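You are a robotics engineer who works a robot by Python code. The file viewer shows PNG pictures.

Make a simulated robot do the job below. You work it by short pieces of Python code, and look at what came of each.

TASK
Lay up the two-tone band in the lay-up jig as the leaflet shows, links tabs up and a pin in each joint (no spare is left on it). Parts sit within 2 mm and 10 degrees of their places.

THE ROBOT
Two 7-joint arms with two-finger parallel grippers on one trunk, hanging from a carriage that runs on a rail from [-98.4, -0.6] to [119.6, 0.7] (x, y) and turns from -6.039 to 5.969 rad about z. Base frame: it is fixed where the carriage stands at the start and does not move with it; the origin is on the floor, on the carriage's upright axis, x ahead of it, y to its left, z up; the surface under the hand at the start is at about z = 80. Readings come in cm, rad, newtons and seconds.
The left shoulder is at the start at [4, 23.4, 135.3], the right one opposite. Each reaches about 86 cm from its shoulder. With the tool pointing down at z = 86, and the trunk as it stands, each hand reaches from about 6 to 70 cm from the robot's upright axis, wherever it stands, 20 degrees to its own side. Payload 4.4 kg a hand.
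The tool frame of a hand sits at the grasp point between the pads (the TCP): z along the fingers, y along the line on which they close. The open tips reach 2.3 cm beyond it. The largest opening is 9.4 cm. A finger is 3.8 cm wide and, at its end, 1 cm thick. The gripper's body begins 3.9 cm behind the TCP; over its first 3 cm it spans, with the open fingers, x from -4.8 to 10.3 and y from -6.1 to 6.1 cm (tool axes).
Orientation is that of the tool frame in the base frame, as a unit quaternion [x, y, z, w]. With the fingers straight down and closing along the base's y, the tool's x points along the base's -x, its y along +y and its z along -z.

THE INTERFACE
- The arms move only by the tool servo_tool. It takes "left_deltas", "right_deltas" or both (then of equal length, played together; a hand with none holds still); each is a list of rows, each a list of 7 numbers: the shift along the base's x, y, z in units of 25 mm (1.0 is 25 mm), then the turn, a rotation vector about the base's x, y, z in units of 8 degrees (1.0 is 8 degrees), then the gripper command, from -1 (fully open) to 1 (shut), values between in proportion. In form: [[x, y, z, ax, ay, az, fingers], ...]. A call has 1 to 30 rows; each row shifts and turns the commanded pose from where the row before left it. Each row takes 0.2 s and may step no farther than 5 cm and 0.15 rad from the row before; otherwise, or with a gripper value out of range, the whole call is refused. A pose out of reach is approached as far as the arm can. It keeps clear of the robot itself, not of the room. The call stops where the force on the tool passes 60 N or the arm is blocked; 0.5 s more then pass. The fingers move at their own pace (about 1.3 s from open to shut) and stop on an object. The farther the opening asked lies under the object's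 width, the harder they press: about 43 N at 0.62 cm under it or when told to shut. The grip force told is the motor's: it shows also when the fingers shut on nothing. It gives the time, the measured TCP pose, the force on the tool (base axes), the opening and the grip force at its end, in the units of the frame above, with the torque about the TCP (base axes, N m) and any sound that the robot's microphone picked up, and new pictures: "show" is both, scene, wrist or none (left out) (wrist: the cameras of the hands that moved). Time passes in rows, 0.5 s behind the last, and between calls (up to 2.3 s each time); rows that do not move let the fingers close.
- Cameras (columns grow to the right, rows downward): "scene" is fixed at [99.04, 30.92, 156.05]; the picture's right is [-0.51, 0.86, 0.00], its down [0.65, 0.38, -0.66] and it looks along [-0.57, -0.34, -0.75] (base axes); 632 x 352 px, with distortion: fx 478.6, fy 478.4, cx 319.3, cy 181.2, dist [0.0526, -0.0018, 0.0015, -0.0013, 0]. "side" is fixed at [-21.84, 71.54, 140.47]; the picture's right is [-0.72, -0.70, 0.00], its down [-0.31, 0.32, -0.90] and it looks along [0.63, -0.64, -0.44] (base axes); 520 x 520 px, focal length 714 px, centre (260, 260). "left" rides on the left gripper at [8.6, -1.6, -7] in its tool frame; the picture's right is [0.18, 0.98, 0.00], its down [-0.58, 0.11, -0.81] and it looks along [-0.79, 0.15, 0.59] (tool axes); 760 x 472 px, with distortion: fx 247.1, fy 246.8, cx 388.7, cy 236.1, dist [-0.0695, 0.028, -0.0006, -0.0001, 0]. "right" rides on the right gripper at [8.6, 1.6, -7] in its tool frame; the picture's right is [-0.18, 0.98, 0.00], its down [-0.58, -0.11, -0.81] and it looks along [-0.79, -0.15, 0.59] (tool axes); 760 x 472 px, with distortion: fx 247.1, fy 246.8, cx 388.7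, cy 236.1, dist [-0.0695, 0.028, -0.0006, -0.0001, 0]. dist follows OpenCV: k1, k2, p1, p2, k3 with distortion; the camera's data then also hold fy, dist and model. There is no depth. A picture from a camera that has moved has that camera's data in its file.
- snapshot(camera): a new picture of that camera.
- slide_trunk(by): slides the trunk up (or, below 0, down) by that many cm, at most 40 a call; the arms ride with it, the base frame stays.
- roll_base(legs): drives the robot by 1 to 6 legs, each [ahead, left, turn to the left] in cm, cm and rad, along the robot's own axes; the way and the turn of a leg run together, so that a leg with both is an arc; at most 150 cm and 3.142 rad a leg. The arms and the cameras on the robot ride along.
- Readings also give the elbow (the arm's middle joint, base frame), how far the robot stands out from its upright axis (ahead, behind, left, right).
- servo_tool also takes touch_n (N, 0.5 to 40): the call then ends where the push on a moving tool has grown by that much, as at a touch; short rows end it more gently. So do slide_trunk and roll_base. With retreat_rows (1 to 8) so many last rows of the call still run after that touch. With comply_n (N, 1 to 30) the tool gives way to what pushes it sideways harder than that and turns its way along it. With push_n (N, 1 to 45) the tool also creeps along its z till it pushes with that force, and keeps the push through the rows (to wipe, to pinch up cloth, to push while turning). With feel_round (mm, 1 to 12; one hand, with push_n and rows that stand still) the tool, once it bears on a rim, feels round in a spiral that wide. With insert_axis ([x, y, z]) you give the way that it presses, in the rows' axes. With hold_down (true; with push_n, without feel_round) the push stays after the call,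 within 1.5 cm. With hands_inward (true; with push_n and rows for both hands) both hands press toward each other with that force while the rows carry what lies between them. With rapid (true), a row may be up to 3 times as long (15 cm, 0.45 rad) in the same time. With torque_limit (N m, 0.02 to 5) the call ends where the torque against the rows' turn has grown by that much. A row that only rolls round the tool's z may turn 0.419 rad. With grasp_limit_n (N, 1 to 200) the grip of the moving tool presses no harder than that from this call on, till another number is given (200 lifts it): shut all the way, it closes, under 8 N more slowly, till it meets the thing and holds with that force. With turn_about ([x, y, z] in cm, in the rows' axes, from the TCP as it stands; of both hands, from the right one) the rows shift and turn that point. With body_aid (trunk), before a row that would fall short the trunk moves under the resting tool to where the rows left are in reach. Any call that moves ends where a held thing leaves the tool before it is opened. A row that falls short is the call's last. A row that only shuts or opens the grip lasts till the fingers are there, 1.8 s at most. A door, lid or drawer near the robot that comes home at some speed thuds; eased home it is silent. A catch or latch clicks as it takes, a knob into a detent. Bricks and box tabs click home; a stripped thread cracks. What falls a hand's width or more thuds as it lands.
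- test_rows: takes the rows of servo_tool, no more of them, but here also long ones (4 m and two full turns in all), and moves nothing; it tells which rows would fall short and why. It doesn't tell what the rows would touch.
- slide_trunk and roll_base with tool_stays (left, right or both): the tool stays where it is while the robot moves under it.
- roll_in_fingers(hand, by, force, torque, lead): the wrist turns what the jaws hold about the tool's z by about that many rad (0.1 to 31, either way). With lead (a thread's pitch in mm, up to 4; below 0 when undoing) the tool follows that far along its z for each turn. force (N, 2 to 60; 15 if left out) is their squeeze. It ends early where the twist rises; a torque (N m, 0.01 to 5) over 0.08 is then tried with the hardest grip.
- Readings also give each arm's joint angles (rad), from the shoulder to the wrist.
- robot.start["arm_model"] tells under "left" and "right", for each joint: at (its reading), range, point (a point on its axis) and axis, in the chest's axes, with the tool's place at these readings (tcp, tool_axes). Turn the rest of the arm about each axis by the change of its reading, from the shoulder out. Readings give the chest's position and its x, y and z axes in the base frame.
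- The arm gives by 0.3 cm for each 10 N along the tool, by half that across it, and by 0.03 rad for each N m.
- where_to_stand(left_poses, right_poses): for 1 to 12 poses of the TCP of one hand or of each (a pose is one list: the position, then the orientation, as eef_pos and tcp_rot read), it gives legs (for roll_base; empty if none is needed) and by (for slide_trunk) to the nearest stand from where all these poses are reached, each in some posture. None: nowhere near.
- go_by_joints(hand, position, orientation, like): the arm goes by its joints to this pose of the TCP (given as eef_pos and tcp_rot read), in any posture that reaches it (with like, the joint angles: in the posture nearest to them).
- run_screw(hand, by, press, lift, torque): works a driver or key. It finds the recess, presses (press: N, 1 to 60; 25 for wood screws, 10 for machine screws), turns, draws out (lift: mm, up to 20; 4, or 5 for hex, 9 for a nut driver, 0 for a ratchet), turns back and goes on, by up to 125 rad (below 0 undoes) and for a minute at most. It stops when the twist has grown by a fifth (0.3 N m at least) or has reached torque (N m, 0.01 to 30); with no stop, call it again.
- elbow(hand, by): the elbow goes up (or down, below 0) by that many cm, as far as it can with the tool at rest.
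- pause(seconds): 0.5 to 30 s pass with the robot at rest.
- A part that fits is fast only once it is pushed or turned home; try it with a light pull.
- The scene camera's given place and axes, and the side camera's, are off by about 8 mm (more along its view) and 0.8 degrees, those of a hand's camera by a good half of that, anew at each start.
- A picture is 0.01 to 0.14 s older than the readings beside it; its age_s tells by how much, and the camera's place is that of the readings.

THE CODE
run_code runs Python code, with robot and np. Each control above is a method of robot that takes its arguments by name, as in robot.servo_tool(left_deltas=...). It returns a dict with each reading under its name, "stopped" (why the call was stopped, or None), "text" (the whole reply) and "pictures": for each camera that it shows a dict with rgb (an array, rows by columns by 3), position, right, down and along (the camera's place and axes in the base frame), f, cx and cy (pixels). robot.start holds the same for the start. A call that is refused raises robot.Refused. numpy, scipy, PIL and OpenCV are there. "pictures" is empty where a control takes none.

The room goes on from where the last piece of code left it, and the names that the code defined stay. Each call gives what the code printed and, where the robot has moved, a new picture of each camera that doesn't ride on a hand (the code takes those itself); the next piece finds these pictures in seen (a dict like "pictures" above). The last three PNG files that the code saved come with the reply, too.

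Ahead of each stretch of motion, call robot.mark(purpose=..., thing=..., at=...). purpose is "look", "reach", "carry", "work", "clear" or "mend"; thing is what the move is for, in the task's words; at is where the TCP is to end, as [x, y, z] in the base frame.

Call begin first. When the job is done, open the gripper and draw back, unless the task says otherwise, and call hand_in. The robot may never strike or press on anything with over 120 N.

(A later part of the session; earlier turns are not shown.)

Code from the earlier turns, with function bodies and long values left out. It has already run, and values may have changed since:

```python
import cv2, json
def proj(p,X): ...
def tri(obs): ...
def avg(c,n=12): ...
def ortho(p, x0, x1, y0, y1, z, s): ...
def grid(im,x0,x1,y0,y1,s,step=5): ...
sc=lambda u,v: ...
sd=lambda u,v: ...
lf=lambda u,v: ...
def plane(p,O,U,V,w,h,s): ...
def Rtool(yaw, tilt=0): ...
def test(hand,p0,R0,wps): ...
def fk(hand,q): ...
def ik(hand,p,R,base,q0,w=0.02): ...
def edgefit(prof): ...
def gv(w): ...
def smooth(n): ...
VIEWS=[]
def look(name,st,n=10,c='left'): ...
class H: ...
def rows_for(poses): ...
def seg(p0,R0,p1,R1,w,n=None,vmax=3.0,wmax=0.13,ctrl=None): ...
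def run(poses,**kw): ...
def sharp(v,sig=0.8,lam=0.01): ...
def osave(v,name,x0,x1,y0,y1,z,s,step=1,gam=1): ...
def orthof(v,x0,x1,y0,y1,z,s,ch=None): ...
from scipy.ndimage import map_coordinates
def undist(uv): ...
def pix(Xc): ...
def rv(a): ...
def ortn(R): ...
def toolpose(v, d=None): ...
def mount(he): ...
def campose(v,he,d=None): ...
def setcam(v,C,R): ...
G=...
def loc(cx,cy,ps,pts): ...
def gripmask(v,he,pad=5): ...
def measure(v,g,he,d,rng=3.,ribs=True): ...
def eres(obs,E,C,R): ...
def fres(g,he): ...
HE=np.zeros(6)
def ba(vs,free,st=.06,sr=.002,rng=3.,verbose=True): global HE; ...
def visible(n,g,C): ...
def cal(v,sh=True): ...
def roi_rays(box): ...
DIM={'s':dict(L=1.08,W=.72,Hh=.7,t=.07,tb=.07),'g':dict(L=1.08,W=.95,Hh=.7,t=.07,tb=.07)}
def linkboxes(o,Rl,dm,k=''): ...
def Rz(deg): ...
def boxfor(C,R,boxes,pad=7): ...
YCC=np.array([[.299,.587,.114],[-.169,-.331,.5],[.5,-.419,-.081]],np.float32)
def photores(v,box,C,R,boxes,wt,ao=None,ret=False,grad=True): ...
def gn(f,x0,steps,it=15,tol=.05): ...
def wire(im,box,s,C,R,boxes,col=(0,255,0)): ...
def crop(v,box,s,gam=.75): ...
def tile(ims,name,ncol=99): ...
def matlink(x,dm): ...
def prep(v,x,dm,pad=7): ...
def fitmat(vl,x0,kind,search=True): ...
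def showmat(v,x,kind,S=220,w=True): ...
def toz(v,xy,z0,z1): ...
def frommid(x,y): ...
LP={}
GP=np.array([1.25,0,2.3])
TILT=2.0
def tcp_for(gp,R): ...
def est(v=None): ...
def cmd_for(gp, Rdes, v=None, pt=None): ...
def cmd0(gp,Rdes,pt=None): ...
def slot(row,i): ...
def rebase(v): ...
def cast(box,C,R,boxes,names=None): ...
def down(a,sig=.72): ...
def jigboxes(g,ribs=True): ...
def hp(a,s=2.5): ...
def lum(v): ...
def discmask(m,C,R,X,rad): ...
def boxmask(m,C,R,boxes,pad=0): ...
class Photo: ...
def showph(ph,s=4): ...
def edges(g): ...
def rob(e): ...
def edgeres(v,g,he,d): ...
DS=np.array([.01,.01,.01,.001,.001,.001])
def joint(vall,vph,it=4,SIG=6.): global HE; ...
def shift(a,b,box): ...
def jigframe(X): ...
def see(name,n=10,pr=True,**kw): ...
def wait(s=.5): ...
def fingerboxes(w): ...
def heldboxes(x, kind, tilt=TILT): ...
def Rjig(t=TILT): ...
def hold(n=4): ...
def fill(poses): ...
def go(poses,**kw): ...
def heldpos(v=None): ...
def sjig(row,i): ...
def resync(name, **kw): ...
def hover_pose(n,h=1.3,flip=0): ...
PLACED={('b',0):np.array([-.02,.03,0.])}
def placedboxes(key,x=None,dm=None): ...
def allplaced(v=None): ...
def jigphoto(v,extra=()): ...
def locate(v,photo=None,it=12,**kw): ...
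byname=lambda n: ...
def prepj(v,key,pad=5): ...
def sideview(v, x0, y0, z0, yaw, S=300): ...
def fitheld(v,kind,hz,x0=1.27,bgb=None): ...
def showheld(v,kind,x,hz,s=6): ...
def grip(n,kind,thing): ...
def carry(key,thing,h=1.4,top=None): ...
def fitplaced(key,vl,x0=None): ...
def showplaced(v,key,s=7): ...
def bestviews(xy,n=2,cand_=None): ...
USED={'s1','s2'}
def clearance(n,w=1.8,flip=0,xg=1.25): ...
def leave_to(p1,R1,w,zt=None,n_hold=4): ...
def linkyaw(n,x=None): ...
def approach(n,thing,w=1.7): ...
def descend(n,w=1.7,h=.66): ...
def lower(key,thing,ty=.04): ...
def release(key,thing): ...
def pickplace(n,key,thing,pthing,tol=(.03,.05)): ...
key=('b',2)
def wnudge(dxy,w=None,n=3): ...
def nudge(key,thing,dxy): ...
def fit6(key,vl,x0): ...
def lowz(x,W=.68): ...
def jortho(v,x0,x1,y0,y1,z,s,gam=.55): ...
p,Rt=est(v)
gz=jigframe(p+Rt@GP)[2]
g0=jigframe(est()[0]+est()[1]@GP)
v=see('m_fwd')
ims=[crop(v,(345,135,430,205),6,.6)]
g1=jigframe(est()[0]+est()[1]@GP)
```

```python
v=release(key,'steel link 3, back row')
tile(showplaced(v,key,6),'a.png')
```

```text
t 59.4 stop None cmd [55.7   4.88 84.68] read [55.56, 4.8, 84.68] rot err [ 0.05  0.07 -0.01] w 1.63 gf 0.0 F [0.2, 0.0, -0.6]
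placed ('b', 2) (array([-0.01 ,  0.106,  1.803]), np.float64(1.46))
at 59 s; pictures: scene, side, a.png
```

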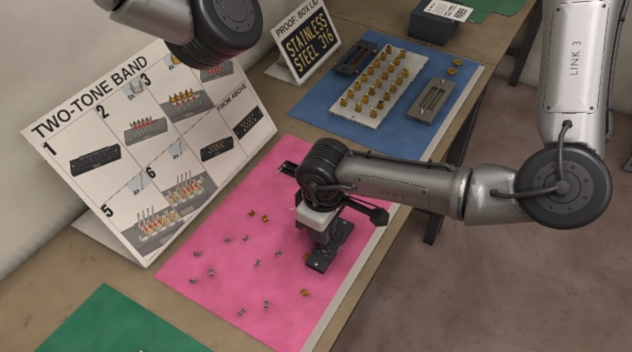

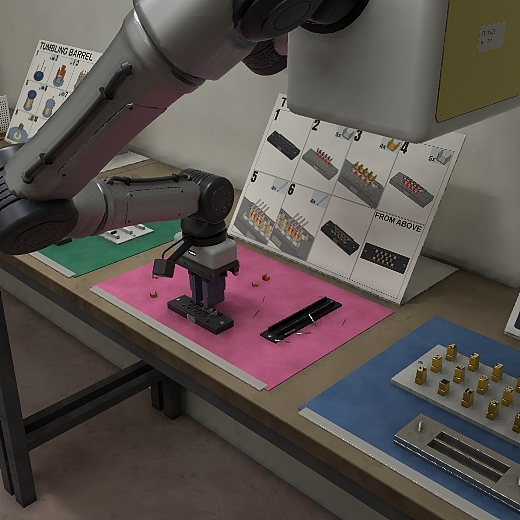

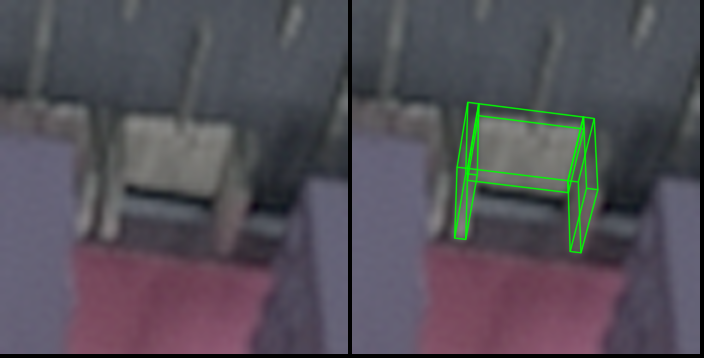

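```python
MX0,MX1,MY0,MY1,MS=34.,78.,-18.,13.,10
_gx,_gy=np.meshgrid(np.arange(MX0,MX1,1/MS),np.arange(MY0,MY1,1/MS));MXY=np.c_[_gx.ravel(),_gy.ravel()]
def matmask(v):
    f=v['fl'].astype(np.float32);Y=f@YCC[0];PK=(f[...,0]-f[...,1])/(Y+20);med=cv2.medianBlur((PK*200).clip(0,255).astype(np.uint8),21)/200.
    Ym=cv2.medianBlur(Y.clip(0,255).astype(np.uint8),15).astype(np.float32)
    bad=(PK<.4)|(np.abs(PK-med)>.06)|(np.abs(Y-Ym)>.07*Ym)
    bad=cv2.dilate(bad.astype(np.uint8),cv2.getStructuringElement(cv2.MORPH_ELLIPSE,(17,17)))|gripmask(v,HE,22);bad[:3]=1;bad[:,:3]=1;bad[:,-3:]=1
    return 1.-bad.astype(np.float32)
def matview(v,d=None,s1=1.2,s2=5.):
    if 'mm' not in v: v['mm']=matmask(v);v['lg']=np.log(lum(v)+3)
    C,R=campose(v,HE,v['d'] if d is None else d);Xc=(np.c_[MXY,np.full(len(MXY),G['zm'])]-C)@R.T
    ok=(Xc[:,2]>1)&(np.hypot(Xc[:,0],Xc[:,1])<2.1*Xc[:,2]);Xc[~ok]=[50,0,1];Xc[~ok]=[3,0,1];uv=pix(Xc).astype(np.float32);sh=_gx.shape
    rm=lambda a:cv2.remap(a,uv[:,0].reshape(sh),uv[:,1].reshape(sh),cv2.INTER_LINEAR,borderValue=0)
    m=rm(v['mm'])*ok.reshape(sh);a=rm(v['lg']);gb=lambda x,s:cv2.GaussianBlur(x.astype(np.float32),(0,0),s)
    m2=gb(m,s2);t=gb(a*m,s1)/(gb(m,s1)+1e-4)-gb(a*m,s2)/(m2+1e-4)
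    rng=np.linalg.norm(Xc,axis=1).reshape(sh);res=rng**2/(C[2]-G['zm'])/247*(Xc[:,2].reshape(sh)/rng)
    return t,m*np.clip((m2-.55)/.3,0,1)/(1+(res/.15)**2)
ref=[byname(n) for n in['mid','h1','b0_hover3','s2_hover','b1_hover','b2_hover']]
TV=[matview(v) for v in ref+[byname('s9_down'),byname('s1_down')]]
for i,(a,wa) in enumerate(TV):
    print([round(float((a*b*wa*wb).sum()/np.sqrt((a*a*wa*wb).sum()*(b*b*wa*wb).sum())),2) for b,wb in TV],round(float(np.sqrt((a*a*wa).sum()/wa.sum())),4))
g8=lambda t,w:np.repeat(np.clip(128+t*12000*np.minimum(1,3*w),0,255).astype(np.uint8)[::-1,:,None],3,2)
tile([g8(*TV[i]) for i in(1,3,6)],'a.png')
```

```text
[1.0, 0.28, 0.7, 0.54, 0.71, 0.71, 0.82, 0.33] 0.0094
[0.28, 1.0, 0.87, 0.64, 0.89, 0.85, 0.9, 0.56] 0.0105
[0.7, 0.87, 1.0, 0.85, 0.93, 0.91, 0.91, 0.72] 0.0101
[0.54, 0.64, 0.85, 1.0, 0.87, 0.83, 0.81, 0.73] 0.0114
[0.71, 0.89, 0.93, 0.87, 1.0, 0.94, 0.91, 0.75] 0.0099
[0.71, 0.85, 0.91, 0.83, 0.94, 1.0, 0.92, 0.73] 0.01
[0.82, 0.9, 0.91, 0.81, 0.91, 0.92, 1.0, 0.7] 0.0084
[0.33, 0.56, 0.72, 0.73, 0.75, 0.73, 0.7, 1.0] 0.013
at 59 s; pictures: a.png
```

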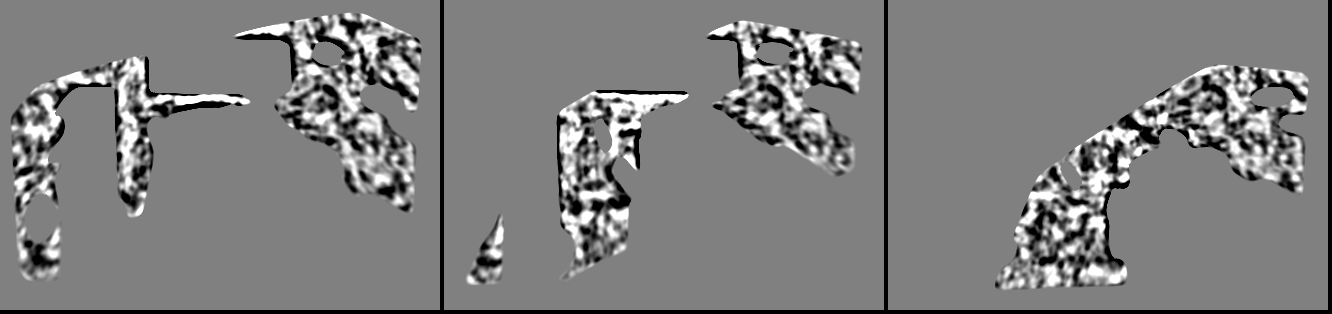

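```python
def matraw(v,d=None,sl=None):
    if 'mm' not in v: v['mm']=matmask(v);v['lg']=np.log(lum(v)+3)
    C,R=campose(v,HE,v['d'] if d is None else d);Xc=(np.c_[MXY,np.full(len(MXY),G['zm'])]-C)@R.T
    ok=(Xc[:,2]>1)&(np.hypot(Xc[:,0],Xc[:,1])<2.1*Xc[:,2]);Xc[~ok]=[3,0,1];uv=pix(Xc).astype(np.float32);sh=_gx.shape
    rm=lambda a:cv2.remap(a,uv[:,0].reshape(sh),uv[:,1].reshape(sh),cv2.INTER_LINEAR,borderValue=0)
    rng=np.linalg.norm(Xc,axis=1);res=(rng*Xc[:,2]/(C[2]-G['zm'])/247).reshape(sh)
    if 'lgs' not in v: v['lgs']=cv2.GaussianBlur(v['lg'],(0,0),.7)
    return rm(v['lgs']),(rm(v['mm'])*ok.reshape(sh)>.99).astype(np.float32),res.astype(np.float32)
gb=lambda x,s:cv2.GaussianBlur(x.astype(np.float32),(0,0),s)
REF=[]
def addref(v):
    global REF
    REF=[r for r in REF if r[0] is not v]+[(v,)+matraw(v)]
def texlocate(v,nref=4,it=4,verbose=False):
    d=v['d'].copy();a,m,res=matraw(v,d);pairs=[]
    for rv_,b,mb,rb in REF:
        if rv_ is v: continue
        mm=cv2.erode(m*mb,np.ones((3,3),np.uint8));m2=gb(mm,4);w=mm*np.clip((m2-.6)/.3,0,1)/(1+(np.maximum(res,rb)/.14)**4);pairs.append((w.sum(),b,mm,m2,w,rv_['name']))
    pairs=sorted(pairs,key=lambda p:-p[0])[:nref]
    def band(x,mm,m2): return gb(x*mm,1.)/(gb(mm,1.)+1e-4)-gb(x*mm,4)/(m2+1e-4)
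    def small(d): return np.r_[d[:3]/.06,d[3:]/.003,edgeres(v,G,HE,d)]
    D=[(matraw(v,d+e)[0]-matraw(v,d-e)[0])/(2*e.sum()) for e in np.diag(DS*2)];JS=[]
    for _,b,mm,m2,w,_n in pairs:
        k=w>.02;JS.append((k,np.stack([band(x,mm,m2)[k] for x in D],1).astype(float)))
    for _ in range(it):
        r=small(d);J=np.stack([(small(d+e)-r)/1e-6 for e in np.eye(6)*1e-6],1);A=J.T@J;g=J.T@r;a=matraw(v,d)[0];rm=[]
        for (_,b,mm,m2,w,_n),(k,Jt) in zip(pairs,JS):
            r=band(a-b,mm,m2)[k];ww=w[k]/(1+(r/.005)**2)/(.003**2*25*len(pairs)**.5);A+=(Jt*ww[:,None]).T@Jt;g+=(Jt*ww[:,None]).T@r;rm.append(round(float(np.median(np.abs(r))*1480),1))
        st=-np.linalg.solve(A,g);d=d+1.2*st
    v['d']=d;v['tex']=np.round(np.sqrt(np.diag(np.linalg.inv(A)))[:3],3)
    if verbose: print(v['name'],np.round(d,3),'sd',v['tex'],'last',np.round(st[:3],3),[p[-1] for p in pairs],rm)
    return v
for n in['mid','h1','b0_hover3','b1_hover','b2_hover','s2_hover']: addref(byname(n))
for n in['s2_down','b0_low3','b1_open']:
    v=dict(byname(n));print('jig fit',np.round(v['d'],3));v['d']=v['d']*0;locate(v,False);v['obs']=measure(v,G,HE,byname(n)['d'],2.5);texlocate(v,it=6,verbose=True)
for n in['s1_down','s1_shut','s9_hover','s9_down','s9_shut']:
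    v=byname(n);print('was',np.round(v['d'],3),list(v['obs']));texlocate(v,it=6,verbose=True);p,Rt=est(v);print('   GP over mat',round((p+Rt@GP)[2]-G['zm'],3))
```

```text
jig fit [ 0.006 -0.046 -0.064 -0.006 -0.001 -0.006]
s2_down [ 0.024 -0.047 -0.063 -0.002  0.    -0.002] sd [0.008 0.007 0.005] last [ 0. -0. -0.] ['s2_hover', 'h1', 'mid', 'b2_hover'] [1.6, 1.8, 2.9, 1.7]
jig fit [ 0.001 -0.017  0.001 -0.     0.001 -0.   ]
b0_low3 [ 0.011 -0.021  0.     0.001  0.002 -0.001] sd [0.007 0.004 0.004] last [-0.  0.  0.] ['b0_hover3', 'b1_hover', 'b2_hover', 'h1'] [1.3, 1.5, 1.6, 1.7]
jig fit [-0.002  0.    -0.038 -0.002 -0.002 -0.001]
b1_open [ 0.005 -0.007 -0.034 -0.    -0.002 -0.001] sd [0.007 0.004 0.004] last [ 0.  0. -0.] ['b1_hover', 'b0_hover3', 'b2_hover', 'h1'] [1.2, 1.5, 1.4, 1.6]
was [ 0.006 -0.015 -0.    -0.     0.001  0.001] ['mx0', 'mx1', 'my0']
s1_down [ 0.023 -0.04  -0.009  0.001 -0.     0.001] sd [0.009 0.007 0.006] last [ 0. -0. -0.] ['h1', 's2_hover', 'mid', 'b2_hover'] [2.0, 2.8, 3.2, 2.1]
   GP over mat 0.448
was [ 0.023 -0.016 -0.068  0.001  0.     0.001] ['mx0', 'mx1', 'my0']
s1_shut [ 0.021 -0.03  -0.066  0.002  0.     0.001] sd [0.009 0.007 0.006] last [-0. -0.  0.] ['h1', 's2_hover', 'mid', 'b2_hover'] [2.0, 2.8, 3.2, 2.2]
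   GP over mat 0.392
was [-0.003 -0.017  0.027  0.002 -0.001 -0.003] ['mx1', 'my0']
s9_hover [-0.084 -0.048  0.038  0.002 -0.003 -0.006] sd [0.012 0.01  0.006] last [-0.  0.  0.] ['s2_hover', 'mid', 'h1', 'b2_hover'] [2.4, 2.9, 1.7, 2.1]
   GP over mat 1.439
was [-0.006 -0.027  0.044  0.     0.003 -0.001] ['mx1', 'my0']
s9_down [-0.042 -0.024  0.054 -0.     0.003 -0.002] sd [0.012 0.01  0.006] last [-0.  0.  0.] ['s2_hover', 'h1', 'mid', 'b2_hover'] [2.1, 1.6, 2.8, 1.9]
   GP over mat 0.686
was [ 0.    -0.025  0.053  0.     0.002 -0.   ] ['mx1', 'my0']
s9_shut [-0.038 -0.017  0.065  0.     0.002 -0.003] sd [0.012 0.01  0.006] last [-0.  0.  0.] ['s2_hover', 'h1', 'mid', 'b2_hover'] [2.1, 1.6, 2.8, 1.9]
   GP over mat 0.697
at 59 s; pictures: none, as the robot has not moved
```

```python
def faredge(v,C,R,o,Rl,kind,show=False):
    # profile across the link's base top (link y), returns y of far and near edge relative to o
    W=DIM[kind]['W'];ys=np.arange(-W/2-.25,W/2+.25,.01);xs=np.linspace(-.22,.12,9)
    X=o+np.array([[x,y,.15] for y in ys for x in xs])@Rl.T;uv=pix((X-C)@R.T);f=v['fl'].astype(np.float32)
    Y=map_coordinates(lum(v),uv.T[::-1],order=3).reshape(len(ys),-1).mean(1)
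    g=np.gradient(Y);k=ys<-W/2+.16;i=np.argmax(g*k);a=max(i-4,0);c=np.polyfit(ys[a:i+5],g[a:i+5],2)
    return round(float(-c[1]/2/c[0]),3),round(float(g[i]),1)
R0=np.array([[0,1,0],[1,0,0],[0,0,-1.]])
def heldedge(v,hz,x0,kind):
    t_,R_=mount(HE);Rl=rv([0,np.radians(TILT),0])@R0
    e,g=faredge(v,t_,R_,np.array([x0,0,2.3+hz]),Rl,kind);return round(x0+e+DIM[kind]['W']/2,3),g
def placededge(v,key):
    C,R=campose(v,HE,v['d']);k='g' if key[0]=='m' else 's';Rj=rv([0,0,G['jpsi']]);e,g=faredge(v,C,R,slot(*key)+Rj@[0,.06,0],Rj,k);return round(.06+e+DIM[k]['W']/2,3),g
for ns,hz in[(['s1_down'],.448),(['s1_shut','b0_hover3','b0_low','b0_low3','b0_touch','b0_open'],.392),(['s2_down','s2_shut','b1_hover','b1_touch','b1_rel'],.572),(['s9_down'],.686),(['s9_shut','b2_hover','b2_touch','b2_adj'],.697)]:
    print([(n,)+heldedge(byname(n),hz,1.27,'s') for n in ns])
for n,k in[('b0_open',0),('s2_hover',0),('s2_down',0),('b1_open',1),('b2_open',0),('b2_open',2)]: print(n,k,placededge(byname(n),('b',k)))
for n in['b0_open','b1_rel']:
    p,Rt=est(byname(n));print(n,np.round(jigframe(p+Rt@[1.27,0,2.3+(.392 if n[1]=='0' else .572)])-sjig('b',int(n[1])),3))
```

```text
[('s1_down', 1.38, 3.1)]
[('s1_shut', 1.333, 1.7), ('b0_hover3', 1.17, 0.0), ('b0_low', 1.327, 2.2), ('b0_low3', 1.188, 1.4), ('b0_touch', 1.332, 2.1), ('b0_open', 1.329, 3.4)]
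[('s2_down', 1.277, 3.1), ('s2_shut', 1.248, 2.5), ('b1_hover', 1.309, 0.9), ('b1_touch', 1.25, 2.4), ('b1_rel', 1.25, 2.3)]
[('s9_down', 1.224, 3.0)]
[('s9_shut', 1.175, 2.1), ('b2_hover', 1.196, 2.4), ('b2_touch', 1.163, 2.3), ('b2_adj', 1.172, 2.8)]
b0_open 0 (0.101, 3.4)
s2_hover 0 (0.107, 10.1)
s2_down 0 (0.113, 9.1)
b1_open 1 (0.057, 2.6)
b2_open 0 (0.084, 4.4)
b2_open 2 (0.083, 3.2)
b0_open [-0.017  0.036 -0.005]
b1_rel [0.005 0.023 0.303]
at 59 s; pictures: none, as the robot has not moved
```

```python
PLACED[('b',2)]=np.array([-.01,.09,1.]);PLACED[('b',1)]=np.array([-.01,.06,1.])
def see(name,n=10,pr=True,photo=None,tex=False):
    v=look(name,H.st,n);v['cmd']=(H.p.copy(),H.R);locate(v,photo=False if tex else photo);H.v=v
    if tex: texlocate(v,it=5);v['obs']=measure(v,G,HE,v['d'],2);texlocate(v,it=3)
    p,Rt=est(v)
    if pr: print(name,'d',np.round(v['d'][:3],3).tolist(),np.round(np.degrees(v['d'][3:]),2).tolist(),'GP',np.round(p+Rt@GP,3).tolist(),v.get('ph'),v.get('tex'))
    return v
def run(poses,**kw):
    r=robot.servo_tool(left_deltas=rows_for(poses),**kw)
    H.p=np.array(poses[-1][0],float);H.R=poses[-1][1];H.w=poses[-1][2];H.st=r
    print(' t',r['t'],r['stopped'] or '','w',r['left_width'],'gf',r['left_grasp_force'],'F',r['left_ft_force'],*[l for l in r['text'].split('\n') if 'sound' in l or 'heard' in l or 'short' in l])
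    return r
def refit(v,n):
    x0=LP[n].copy();x,e=fitmat([v],x0,n[0],False);x[2]=x0[2]+(x[2]-x0[2]+90)%180-90;LP[n]=x
    p,Rt=est(v);rel=Rt.T@(np.r_[x[:2],G['zm']]-p);print('link',np.round(x,2),round(e,2),'in tool',np.round(rel,3));return rel
def approach(n,thing,w=1.65,zt=None):
    x=LP[n];p1,R1=cmd0([x[0],x[1],G['zm']+1.4],Rtool(linkyaw(n),TILT))
    robot.mark(purpose='reach',thing=thing,at=[float(a) for a in p1+[0,0,-.75]])
    leave_to(p1,R1,w,zt,3);v=see(n+'_hover',tex=True);addref(v);refit(v,n);return v
def descend(n,w=1.65,h=.65):
    x=LP[n];p1,R1=cmd_for([x[0],x[1],G['zm']+h],Rtool(linkyaw(n),TILT));p1=p1+.5*H.v['d'][:3]
    go(seg(H.p,H.R,p1,R1,w,n=4)+hold(2))
    v=see(n+'_down',tex=True);return v,refit(v,n)
def grip(n,thing):
    kind=n[0];p,Rt=est();pre=Rt.T@(np.r_[LP[n][:2],G['zm']]-p)
    robot.mark(purpose='reach',thing=thing,at=[float(a) for a in H.p])
    go([(None,None,0.)],grasp_limit_n=4)
    v=see(n+'_shut',tex=True);p,Rt=est(v);H.hz=(p+Rt@GP)[2]-G['zm'];H.kind=kind
    x,e=fitheld(v,kind,H.hz,pre[0]);he=heldedge(v,H.hz,x[0],kind);H.held=np.array([he[0],0,2.3+H.hz]);H.vs=v
    print('hz',round(H.hz,3),'held fit',np.round(x,3),'edge',he);return v,x
AIM={'b':.07,'m':.06,'f':-.0}
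def offs(key): return jigframe(heldpos())-sjig(*key)-[0,AIM[key[0]],0]
def report(key,v):
    p,Rt=est(v);o=offs(key);print(v['name'],'tips',round(jigframe(p+Rt@GP)[2],3),'link - aim',np.round(o,3),'edge',heldedge(v,H.hz,H.held[0],H.kind),'yaw',round(np.degrees(np.arctan2(Rt[1,0],Rt[0,0])-G['jpsi'])-90,2),v['ph']);return o
def carry(key,thing,h=1.45,dy=0.,top=None):
    p1,R1=cmd0(slot(*key)+[0,AIM[key[0]]+dy,h-H.hz],Rjig(),H.held)
    robot.mark(purpose='carry',thing=thing,at=[float(a) for a in p1+[0,0,.97-h]])
    zt=p1[2]+1.6 if top is None else top;up=H.p+[0,0,.5]
    go([(H.p+[0,0,.15],H.R,0.),(up,H.R,0.)]+seg(up,H.R,p1,R1,0.,vmax=2.4,ctrl=[np.r_[up[:2],zt+1],np.r_[p1[:2],zt]])+hold(4))
    v=see('%s%d_hover'%key,pr=False);return v,report(key,v)
def lower(key,thing,h=.98,dy=0.):
    dl=-offs(key)+[0,dy,h-H.hz];p1=H.p+dl+.5*H.v['d'][:3]
    robot.mark(purpose='carry',thing=thing,at=[float(a) for a in p1])
    go(seg(H.p,H.R,p1,H.R,0.,n=3)+hold(6));v=see('%s%d_low'%key,pr=False);return v,report(key,v)
def nudge(key,thing,dxy):
    ps=wnudge(dxy,n=6);robot.mark(purpose='carry',thing=thing,at=[float(a) for a in ps[0][0]])
    go(ps);v=see('%s%d_adj'%key,pr=False);return v,report(key,v)
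def release(key,thing):
    robot.mark(purpose='clear',thing=thing,at=[float(a) for a in H.p])
    go([(None,None,1.65)]);PLACED[key]=np.array([0,AIM[key[0]],0.])
    v=see('%s%d_open'%key,pr=False);print('hand at opening',np.round(offs(key),3),'placed',key,fitplaced(key,[v]),'edge',placededge(v,key));return v
vh=approach('s3','fourth steel link');vd,rel=descend('s3')
ims=[showmat(vh,LP['s3'],'s',200),showmat(vd,LP['s3'],'s',200)]
if abs(rel[1])<.15 and 2.85<rel[2]<3.02:
    v,x=grip('s3','fourth steel link');ims+=showheld(v,'s',x,H.hz,4)
tile(ims,'a.png')
```

```text
t 62.1  w 1.63 gf 0.2 F [-0.6, 0.0, 0.4]
s3_hover d [-0.092, -0.011, 0.105] [0.17, 0.06, -0.26] GP [61.912, -0.639, 81.648] None [0.01  0.008 0.005]
link [ 62.12  -0.65 -19.97] 2.32 in tool [1.36  0.203 3.805]
 t 63.5  w 1.63 gf 0.0 F [-0.7, 1.0, -1.0]
s3_down d [-0.144, 0.004, -0.028] [-0.09, -0.13, 0.05] GP [62.025, -0.647, 80.707] None [0.007 0.006 0.005]
link [ 62.15  -0.64 -19.48] 1.63 in tool [1.317 0.109 2.865]
 t 65.8  w 1.02 gf 3.1 F [0.6, 0.1, 0.3]
s3_shut d [-0.108, -0.021, 0.014] [-0.1, -0.13, 0.05] GP [62.061, -0.673, 80.748] None [0.007 0.006 0.005]
hz 0.607 held fit [ 1.308 -0.012] edge (np.float64(1.282), 2.4)
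at 66 s; pictures: scene, side, a.png
```

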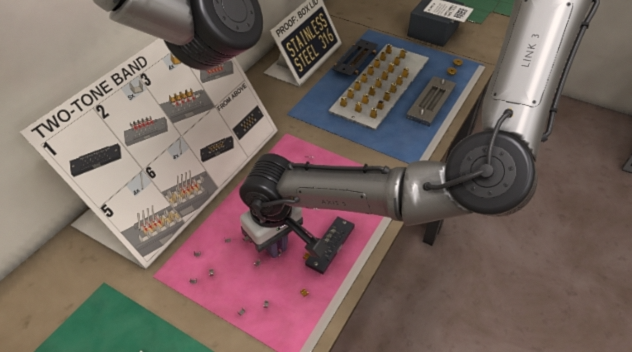

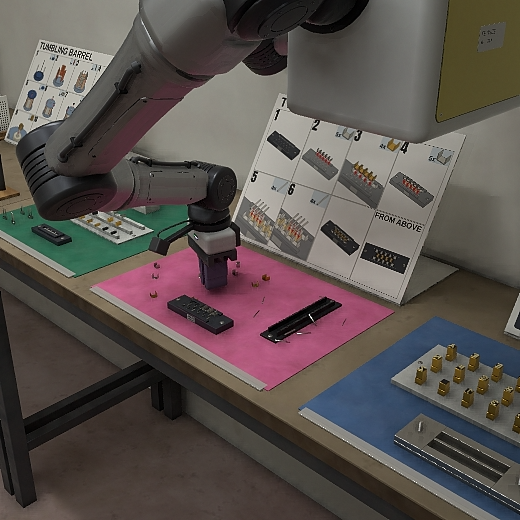

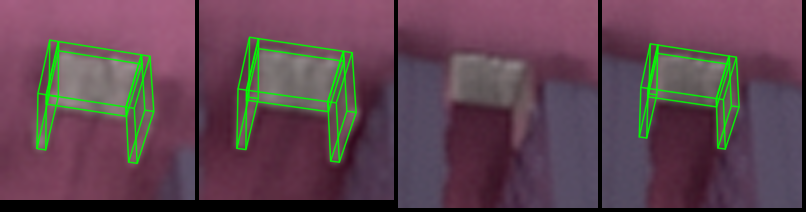

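```python
AIM['b']=.06
def inwin(o,tx=.035,ty=.032): return abs(o[0])<tx and abs(o[1])<ty
def finish(key,thing,v,o,tries=3,tx=.035,ty=.032):
    for k in range(tries):
        if inwin(o,tx,ty): break
        v,o=nudge(key,thing,-o[:2])
    if inwin(o,tx,ty): return showplaced(release(key,thing),key,4)
    print('NOT RELEASED');return [crop(v,(340,125,450,205),4,.55)]
USED.add('s3');key=('b',3);th='steel link 4, back row'
v,o=carry(key,th);v,o=lower(key,th);tile(finish(key,th,v,o),'a.png')
```

```text
t 68.7  w 1.02 gf 4.7 F [0.9, -0.2, -0.4]
b3_hover tips 1.496 link - aim [-0.046 -0.017  0.888] edge (np.float64(1.294), 1.3) yaw -0.15 (1.25, 4)
 t 70.6  w 1.02 gf 4.4 F [-0.1, 0.3, 0.4]
b3_low tips 1.014 link - aim [-0.031 -0.032  0.406] edge (np.float64(1.272), 2.7) yaw -0.18 (1.28, 3)
 t 71.4  w 1.6 gf 0.1 F [0.1, 0.2, 0.6]
hand at opening [-0.031 -0.031  0.403] placed ('b', 3) (array([-0.046,  0.081,  0.991]), np.float64(1.64)) edge (0.057, 2.7)
at 71 s; pictures: scene, side, a.png
```

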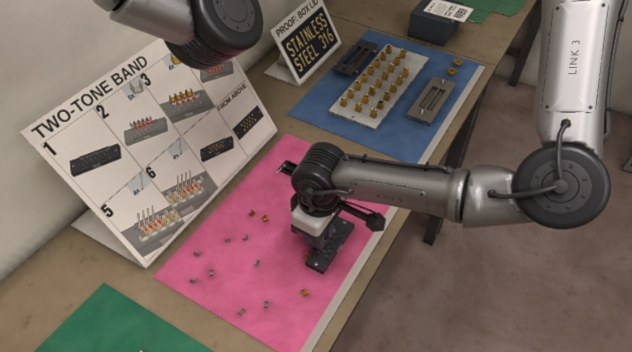

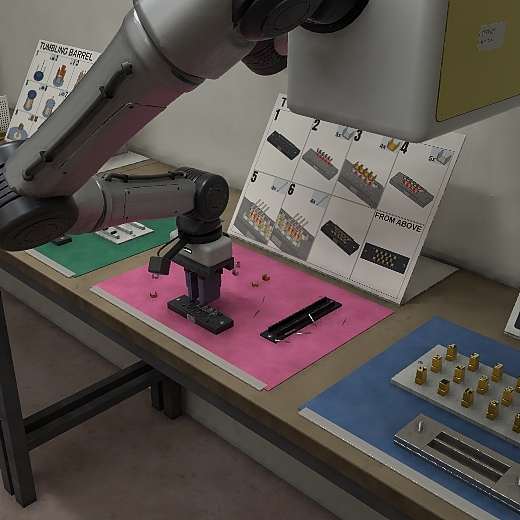

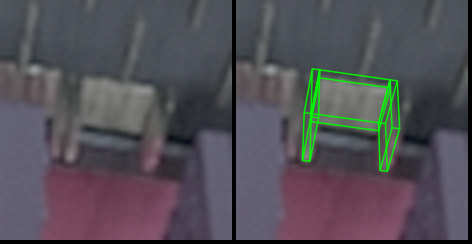

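```python
def fetch(n,thing,zt=None):
    vh=approach(n,thing,zt=zt);vd,rel=descend(n);ims=[showmat(vd,LP[n],n[0],200)];ok=False
    if abs(rel[1])<.15 and 2.84<rel[2]<3.02:
        v,x=grip(n,thing);ims+=showheld(v,n[0],x,H.hz,4);ok=.95<H.st['left_width']<1.1 and abs(x[0]-H.held[0])<.07
        if ok: USED.add(n)
    return ok,ims
ok,ims=fetch('s4','fifth steel link')
if ok:
    key=('b',4);th='steel link 5, back row';v,o=carry(key,th);v,o=lower(key,th);ims+=finish(key,th,v,o)
tile(ims,'a.png')
```

```text
t 74.7  w 1.6 gf 0.1 F [0.1, 0.6, -0.7]
s4_hover d [-0.059, 0.014, -0.014] [-0.04, 0.13, -0.3] GP [65.626, -2.61, 81.526] None [0.011 0.01  0.006]
link [65.79 -2.66  3.12] 2.51 in tool [1.236 0.162 3.687]
 t 76.0  w 1.6 gf 0.1 F [-0.3, -0.8, -0.3]
s4_down d [-0.039, -0.05, 0.073] [0.14, 0.0, 0.16] GP [65.776, -2.707, 80.873] None [0.008 0.007 0.005]
link [65.78 -2.64  4.1 ] 1.85 in tool [1.344 0.009 3.03 ]
at 76 s; pictures: scene, side, a.png
```

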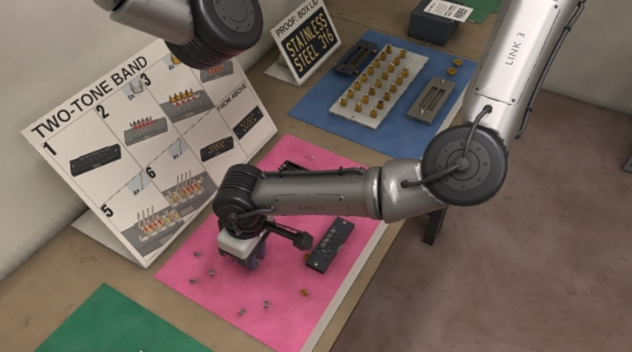

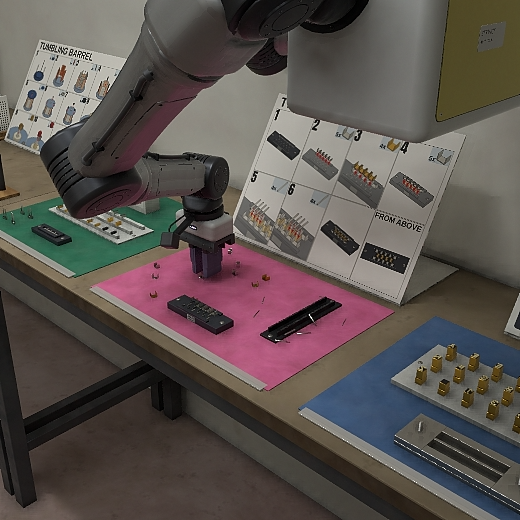

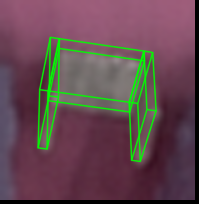

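```python
def trim(n,rel,w=1.65):
    dz=rel[2]-2.95;Rt=est()[1];p1=H.p+[0,0,-dz]+Rt@[0,rel[1],0]
    go([(p1,H.R,w)]+hold(2));v=see(n+'_down2',tex=True);return v,refit(v,n)
def fetch2(n,thing,vd,rel):
    if not(abs(rel[1])<.13 and 2.86<rel[2]<3.01): vd,rel=trim(n,rel)
    ims=[showmat(vd,LP[n],n[0],200)];ok=False
    if abs(rel[1])<.15 and 2.84<rel[2]<3.02:
        v,x=grip(n,thing);ims+=showheld(v,n[0],x,H.hz,4);ok=.95<H.st['left_width']<1.1 and abs(x[0]-H.held[0])<.07
        if ok: USED.add(n)
    return ok,ims
def fetch(n,thing,zt=None):
    approach(n,thing,zt=zt);return fetch2(n,thing,*descend(n))
ok,ims=fetch2('s4','fifth steel link',H.v,np.array([1.344,.009,3.03]))
if ok:
    key=('b',4);th='steel link 5, back row';v,o=carry(key,th);v,o=lower(key,th);ims+=finish(key,th,v,o)
tile(ims,'a.png')
```

```text
t 76.7  w 1.6 gf 0.1 F [-0.2, 0.0, -0.8]
s4_down2 d [-0.091, -0.093, 0.008] [0.13, 0.0, 0.15] GP [65.733, -2.75, 80.728] None [0.008 0.007 0.005]
link [65.77 -2.63  3.77] 2.19 in tool [1.381 0.048 2.884]
 t 77.9  w 0.99 gf 20.4 F [-0.7, 0.1, -0.3]
s4_shut d [-0.098, -0.089, -0.002] [0.15, -0.02, -0.26] GP [65.736, -2.744, 80.719] None [0.008 0.007 0.005]
hz 0.578 held fit [ 1.366 -0.021] edge (np.float64(1.321), 1.6)
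 t 81.4  w 0.98 gf 20.6 F [0.2, -0.5, -0.1]
b4_hover tips 1.395 link - aim [-0.066 -0.094  0.814] edge (np.float64(1.341), 1.0) yaw -0.13 (1.28, 3)
 t 83.3  w 0.98 gf 20.4 F [0.1, 0.3, 0.0]
b4_low tips 1.066 link - aim [ 0.012 -0.035  0.486] edge (np.float64(1.315), 2.5) yaw -0.14 (1.38, 4)
 t 84.8  w 0.98 gf 20.3 F [-0.9, 0.4, 0.6]
b4_adj tips 1.064 link - aim [ 0.013 -0.032  0.483] edge (np.float64(1.317), 2.5) yaw -0.15 (1.39, 10)
 t 86.3  w 0.98 gf 20.6 F [-0.1, 0.0, 0.2]
b4_adj tips 1.064 link - aim [ 0.012 -0.032  0.483] edge (np.float64(1.316), 2.5) yaw -0.15 (1.42, 8)
 t 87.1  w 1.63 gf 0.0 F [-0.7, -0.2, -0.5]
hand at opening [-0.036  0.049  0.487] placed ('b', 4) (array([-0.022,  0.122,  3.251]), np.float64(1.88)) edge (0.086, 3.5)
at 87 s; pictures: scene, side, a.png
```

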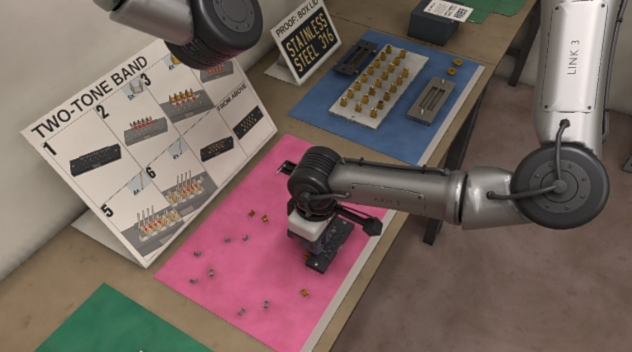

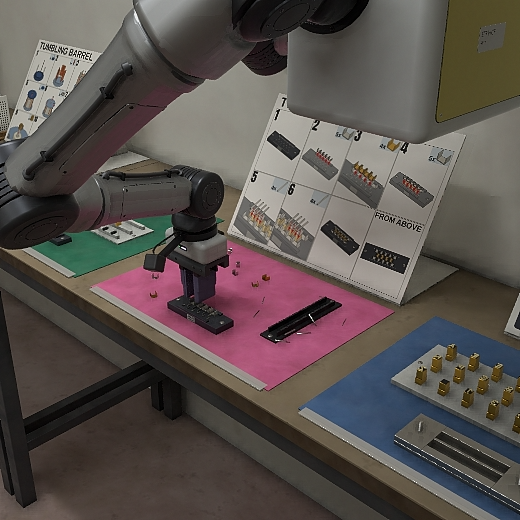

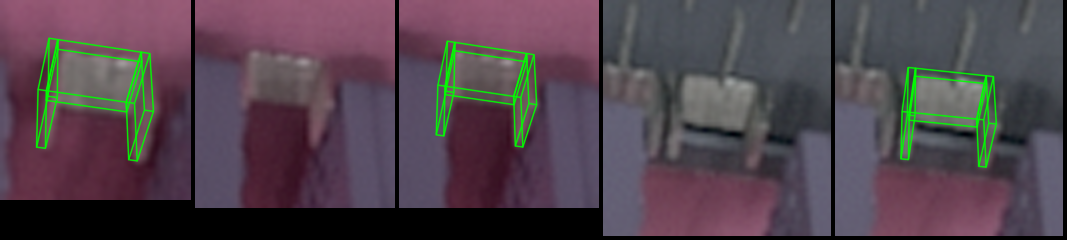

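```python
prev=None
for v in VIEWS:
    if 'cmd' not in v: continue
    if prev is not None and v['name'][0] in 'bm' and v['name']!='mid' and ('b3' in v['name'] or 'b4' in v['name'] or v['name'][:2]=='m_' or 'b2_a' in v['name'] or 'b2_o' in v['name']):
        mv=v['cmd'][0]-prev['cmd'][0]
        print('%-9s'%v['name'],'mv',np.round(mv,2),'d',np.round(v['d'][:3],2),np.round(v['d'][3:]*1000,0),'dq',np.round((v['q']-prev['q'])*1000).astype(int) if np.abs(mv).max()<1 else '')
    prev=v
v=H.v;tile([jortho(v,-3.6,3.6,-2.3,.6,0,150)],'a.png')
```

```text
b2_adj    mv [-0.03 -0.01  0.  ] d [0.01 0.04 0.01] [ 2. -3. -3.] dq [ 0 -2  0 -3  0 -2  0]
b2_adj    mv [-0.08  0.   -0.01] d [ 0.   -0.04  0.05] [-0. -3. -4.] dq [0 0 0 3 0 0 2]
b2_adj    mv [-0.    0.08 -0.  ] d [ 0.03 -0.07  0.06] [-6. -4. -4.] dq [ 0  0  0  0 -2  0  0]
b2_open   mv [0. 0. 0.] d [ 0.01 -0.06  0.05] [-1. -0. -3.] dq [ 0 -1  0 -2  5 -5 -2]
m_down    mv [ 0.    0.   -0.06] d [ 0.01 -0.04  0.  ] [ 1.  0. -3.] dq [-1  0  0 -3 -2  2  0]
m_up      mv [0.   0.   0.05] d [ 0.01 -0.04  0.04] [-0. -0. -3.] dq [1 0 0 2 0 0 0]
m_shut    mv [0. 0. 0.] d [-0.01 -0.03  0.  ] [-1. -0. -3.] dq [0 0 0 0 0 0 0]
m_fwd     mv [0.01 0.12 0.02] d [ 0.02 -0.    0.08] [-0. -0. -3.] dq [ 0  5  0  5  2 -2  0]
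b2_open   mv [0. 0. 0.] d [ 0.01 -0.02  0.08] [-0. -0. -3.] dq [0 0 0 0 0 0 0]
b3_hover  mv [-4.89  6.42  2.02] d [-0.04 -0.01  0.05] [-2.  2. -3.] dq 
b3_low    mv [ 0.02  0.01 -0.49] d [-0.05 -0.04  0.06] [-2.  2. -3.] dq [ -7  -4  -2 -14  -5   9  -6]
b3_open   mv [0. 0. 0.] d [-0.05 -0.04  0.05] [-2.  1. -3.] dq [0 0 0 0 0 0 0]
b4_hover  mv [-7.81  8.48  2.04] d [-0.08 -0.1  -0.06] [ 2. -4. -2.] dq 
b4_low    mv [ 0.03  0.04 -0.44] d [-0.03 -0.08  0.05] [ 2. -4. -2.] dq [ -3  -2  -2 -11  -1   7  -5]
b4_adj    mv [-0.01  0.03 -0.  ] d [-0.02 -0.11  0.05] [-1. -5. -2.] dq [0 0 0 0 0 0 0]
b4_adj    mv [-0.01  0.03 -0.  ] d [-0.01 -0.14  0.05] [-3. -6. -2.] dq [0 0 0 0 0 0 0]
b4_open   mv [0. 0. 0.] d [-0.06 -0.06  0.06] [-2. -6. -2.] dq [-2  2  0  2  0  0  0]
at 87 s; pictures: a.png
```

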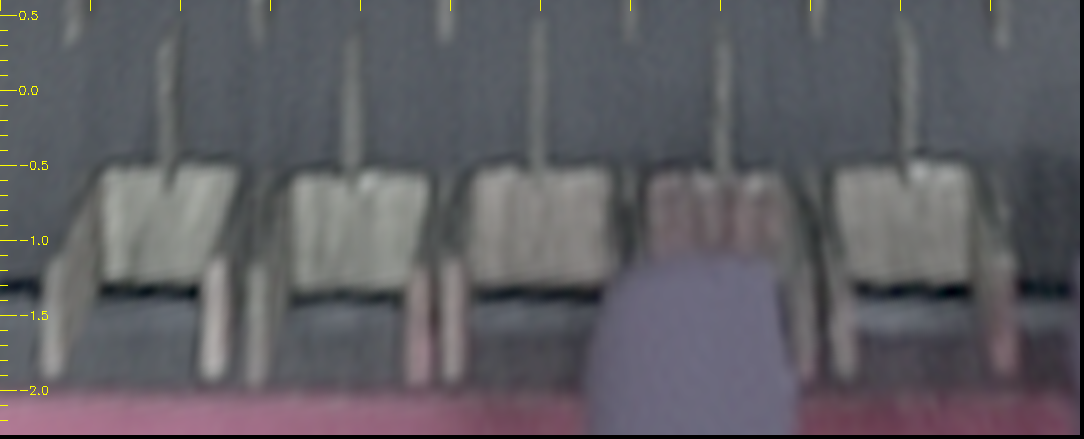

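```python
def fitg4(vl,x0,free=False):
    JB=jigboxes(G)[:5];pr=[prep(v,x0,DIM['g']) for v in vl]
    def f(x):
        dm=dict(DIM['g']);b,ao=matlink(x,dm);return np.concatenate([photores(v,box,C,R,JB+b,wt,ao) for v,box,C,R,wt in pr])
    return gn(f,x0,[.015,.015,1.5])
ims=[]
for ns in[['s2_hover','s2_down'],['h1','mid'],['s2_hover','s2_down','h1','mid']]:
    x,e=fitg4([byname(n) for n in ns],[59.95,4.3,0]);print(ns,np.round(x,2),e,np.round(jigframe(np.r_[x[:2],0])[:2],2))
LP['g4']=x
for n in['s2_down','h1']: ims+=[showmat(byname(n),x,'g',260,False),showmat(byname(n),x,'g',260)]
tile(ims,'a.png')
cand=[v for v in VIEWS if (v.get('tex') is not None and v['name'].endswith('hover')) or v['name'] in('h1','b4_hover','b3_hover','s2_hover')]
for n in['g1','g2','g3','s5','s6','s7','s8','s10','s11','s12']:
    vl=bestviews(LP[n],2)
    if not vl: print(n,'none');continue
    x,e=fitmat(vl,LP[n],n[0],n=='s12');LP[n]=x;print(n,np.round(x,2),round(e,2),[v['name'] for v in vl],clearance(n))
    if n[0]=='g':
        pr=[prep(v,x,DIM['g']) for v in vl]
        def f(y):
            b,ao=matlink(y[:3],{**DIM['g'],'L':y[3],'W':y[4],'Hh':y[5]});return np.concatenate([photores(v,box,C,R,b,wt,ao) for v,box,C,R,wt in pr])
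        print('    dims',np.round(gn(f,list(x)+[1.04,.9,.86],[.015,.015,1.5,.02,.02,.02])[0][3:],3))
```

```text
['s2_hover', 's2_down'] [59.99  4.17  1.04] 1.9978645282063925 [ 4.31 -2.53]
['h1', 'mid'] [60.03  4.12  2.44] 1.6626052936939362 [ 4.35 -2.58]
['s2_hover', 's2_down', 'h1', 'mid'] [59.99  4.16  1.1 ] 1.9239367732799277 [ 4.31 -2.53]
g1 [66.36  7.75 68.82] 3.84 ['s2_hover', 'b4_hover'] (2.66, 's5')
    dims [1.135 0.913 0.81 ]
g2 [57.   -7.18 57.75] 2.58 ['s9_hover', 's4_hover'] (0.05, 'g3')
    dims [1.062 0.917 0.81 ]
g3 [ 57.27 -10.27  -6.35] 2.1 ['s9_hover', 's4_hover'] (1.73, 'g2')
    dims [1.078 0.941 0.79 ]
s5 [71.57  3.32 26.42] 3.59 ['s3_hover', 's4_hover'] (0.18, 's8')
s6 [71.57 -8.56 47.91] 3.22 ['s3_hover', 'b4_hover'] (0.0, 's7')
s7 [ 74.29 -10.03 -61.27] 2.78 ['s3_hover', 'b4_hover'] (0.15, 's6')
s8 [74.73  0.54 -8.12] 3.99 ['s3_hover', 's4_hover'] (1.92, 's5')
s10 [62.52 -7.76 -7.38] 2.0 ['s4_hover'] (0.04, 's11')
s11 none
s12 [ 69.86 -13.8   81.38] 3.93 ['s3_hover'] (1.95, 's7')
at 87 s; pictures: a.png
```

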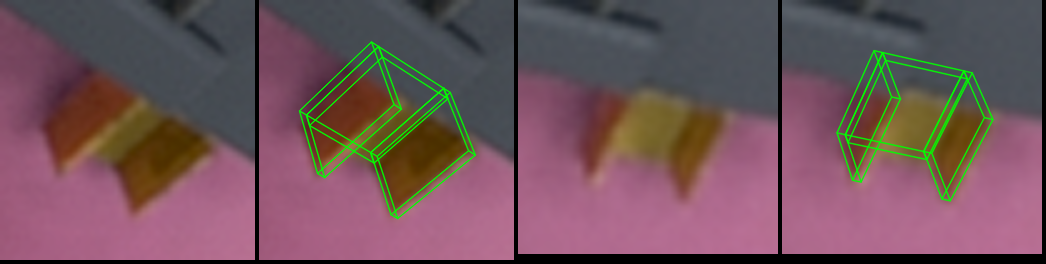

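```python
n='g4';x=LP[n];GP4=np.array([1.48,0,2.3]);p1,R1=cmd0([x[0],x[1],G['zm']+1.75],Rtool(90.5,TILT),GP4)
robot.mark(purpose='reach',thing='first gold link',at=[float(a) for a in p1+[0,0,-1.1]])
leave_to(p1,R1,1.65,None,3);v=see('g4_hover',photo=True)
x,e=fitg4([v],LP['g4']);p,Rt=est();print(np.round(x,2),e,'in tool',np.round(Rt.T@(np.r_[x[:2],G['zm']]-p),3),'finger corners, jig y',[np.round(jigframe(p+Rt@[1.9,s*1.9,2.3]),2) for s in(-1,1)])
tile([crop(v,(240,40,480,215),4,.6),showmat(v,x,'g',260)],'a.png')
```

```text
t 88.6  w 1.63 gf 0.0 F [-0.5, 0.7, -0.9]
g4_hover d [0.007, 0.042, 0.005] [0.36, 0.1, -0.09] GP [59.997, 3.992, 81.911] (2.3, 5) None
[60.21  4.15 -0.86] 2.3108487885025117 in tool [1.454 0.215 4.065] finger corners, jig y [array([ 2.41, -2.06,  0.59]), array([ 6.21, -2.05,  0.58])]
at 89 s; pictures: scene, side, a.png
```

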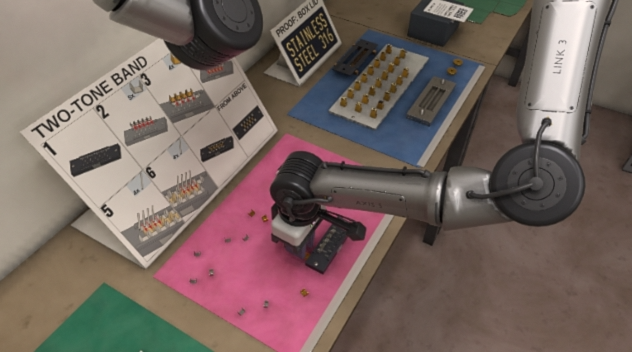

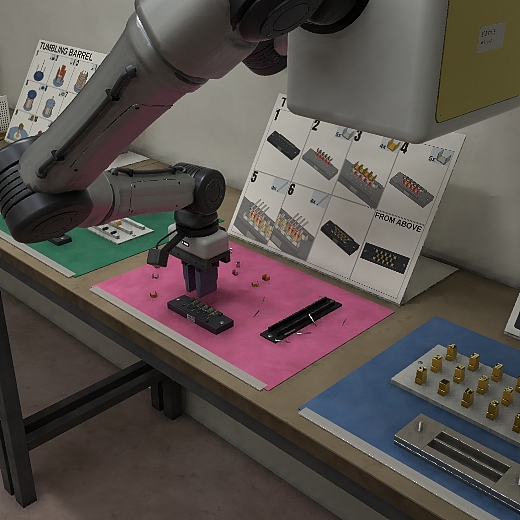

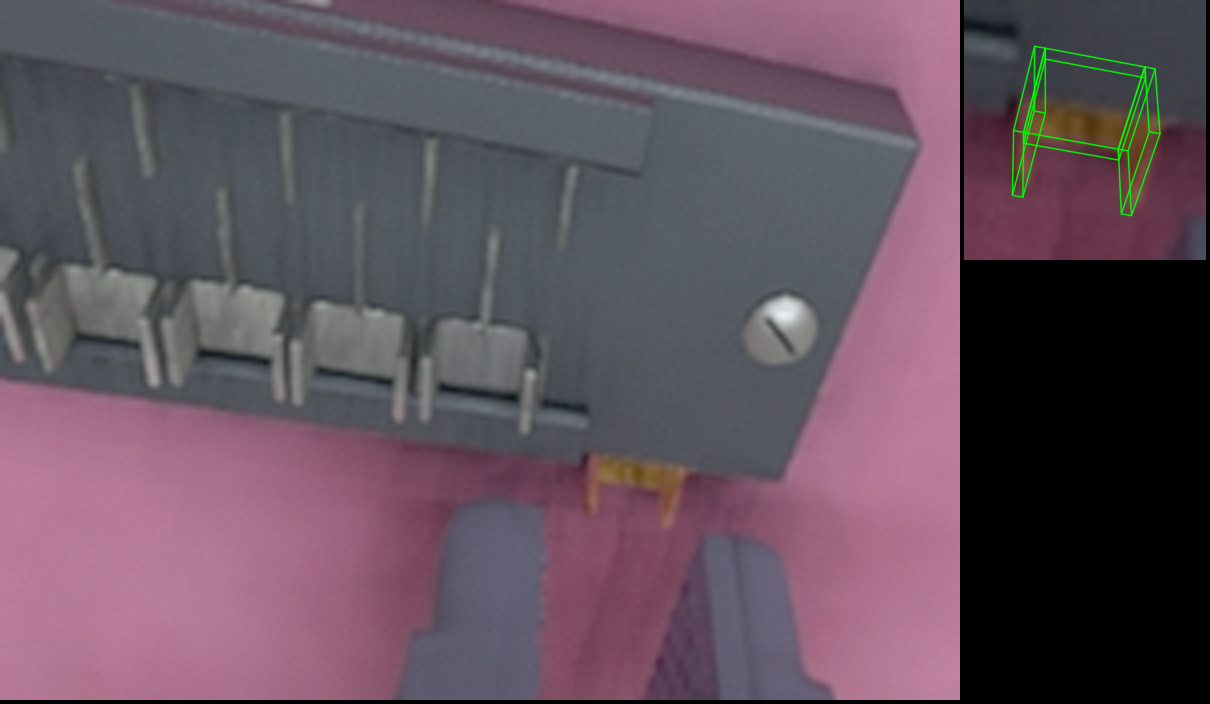

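```python
q=dict(v);q['d']=v['d'].copy();texlocate(q,it=8,verbose=True)
v['d']=q['d'].copy();locate(v,True);print(np.round(v['d'],3),v['ph'])
x,e=fitg4([v],LP['g4']);p,Rt=est();print(np.round(x,2),e,'in tool',np.round(Rt.T@(np.r_[x[:2],G['zm']]-p),3),[np.round(jigframe(p+Rt@[1.9,s*1.9,2.3]),2) for s in(-1,1)])
tile(showph(H.ph,2)[:2],'a.png')
```

```text
g4_hover [-0.115 -0.046 -0.022  0.003 -0.003 -0.004] sd [0.009 0.007 0.005] last [-0. -0. -0.] ['h1', 's2_hover', 'b2_hover', 'b1_hover'] [2.0, 2.3, 2.1, 2.1]
[-0.138 -0.075 -0.036  0.001 -0.004 -0.004] (1.83, 4)
[60.08  4.11  0.51] 1.6753858014971863 in tool [1.553 0.205 4.015] [array([ 2.29, -2.19,  0.52]), array([ 6.09, -2.19,  0.54])]
at 89 s; pictures: a.png
```

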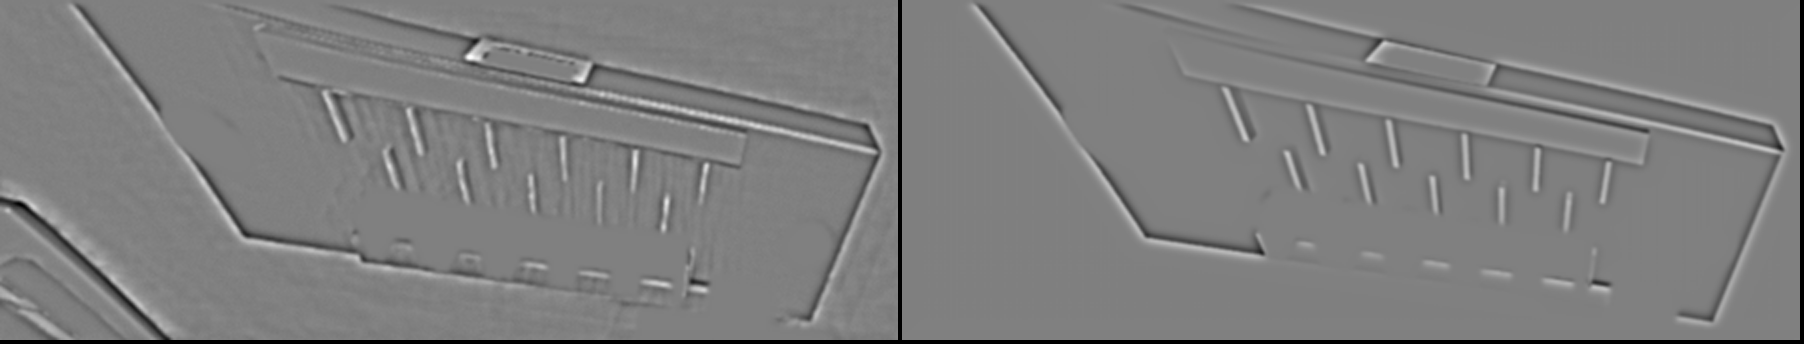

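```python
def see(name,n=10,pr=True,photo=None,tex=False):
    v=look(name,H.st,n);v['cmd']=(H.p.copy(),H.R);locate(v,photo=False);H.v=v
    texlocate(v,it=6);v['obs']=measure(v,G,HE,v['d'],2);texlocate(v,it=3);dt=v['d'].copy()
    if not tex:
        v['ph']=1;locate(v,photo=photo)
        if v['ph']==1: v['ph']=None
        elif np.abs(v['d'][:3]-dt[:3]).max()>.045: print('FITS DIFFER',np.round(dt,3),np.round(v['d'],3))
    p,Rt=est(v)
    if pr: print(name,'d',np.round(v['d'][:3],3).tolist(),np.round(np.degrees(v['d'][3:]),2).tolist(),'GP',np.round(p+Rt@GP,3).tolist(),v.get('ph'))
    return v
addref(v);LP['g4']=x
p1,R1=cmd_for([x[0],x[1],G['zm']+.65],Rtool(90.5,TILT),pt=GP4);p1=p1+.3*v['d'][:3]*[1,0,1]
go(seg(H.p,H.R,p1,R1,1.65,n=4)+hold(3));v=see('g4_down',photo=True)
x,e=fitg4([v],LP['g4']);p,Rt=est();rel=Rt.T@(np.r_[x[:2],G['zm']]-p);print(np.round(x,2),e,'in tool',np.round(rel,3),[np.round(jigframe(p+Rt@[1.9,s*1.9,2.3]),2) for s in(-1,1)])
tile([crop(v,(340,125,450,205),5,.6),showmat(v,x,'g',260)],'a.png')
```

```text
t 90.1  w 1.63 gf 0.1 F [-0.1, 0.5, -0.7]
g4_down d [-0.126, -0.128, -0.006] [-0.29, -0.05, 0.0] GP [60.039, 3.81, 80.811] (1.9, 6)
[60.08  4.11  0.38] 0.998500284567452 in tool [1.578 0.046 2.957] [array([ 2.45, -2.25, -0.52]), array([ 6.25, -2.22, -0.53])]
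at 90 s; pictures: scene, side, a.png
```

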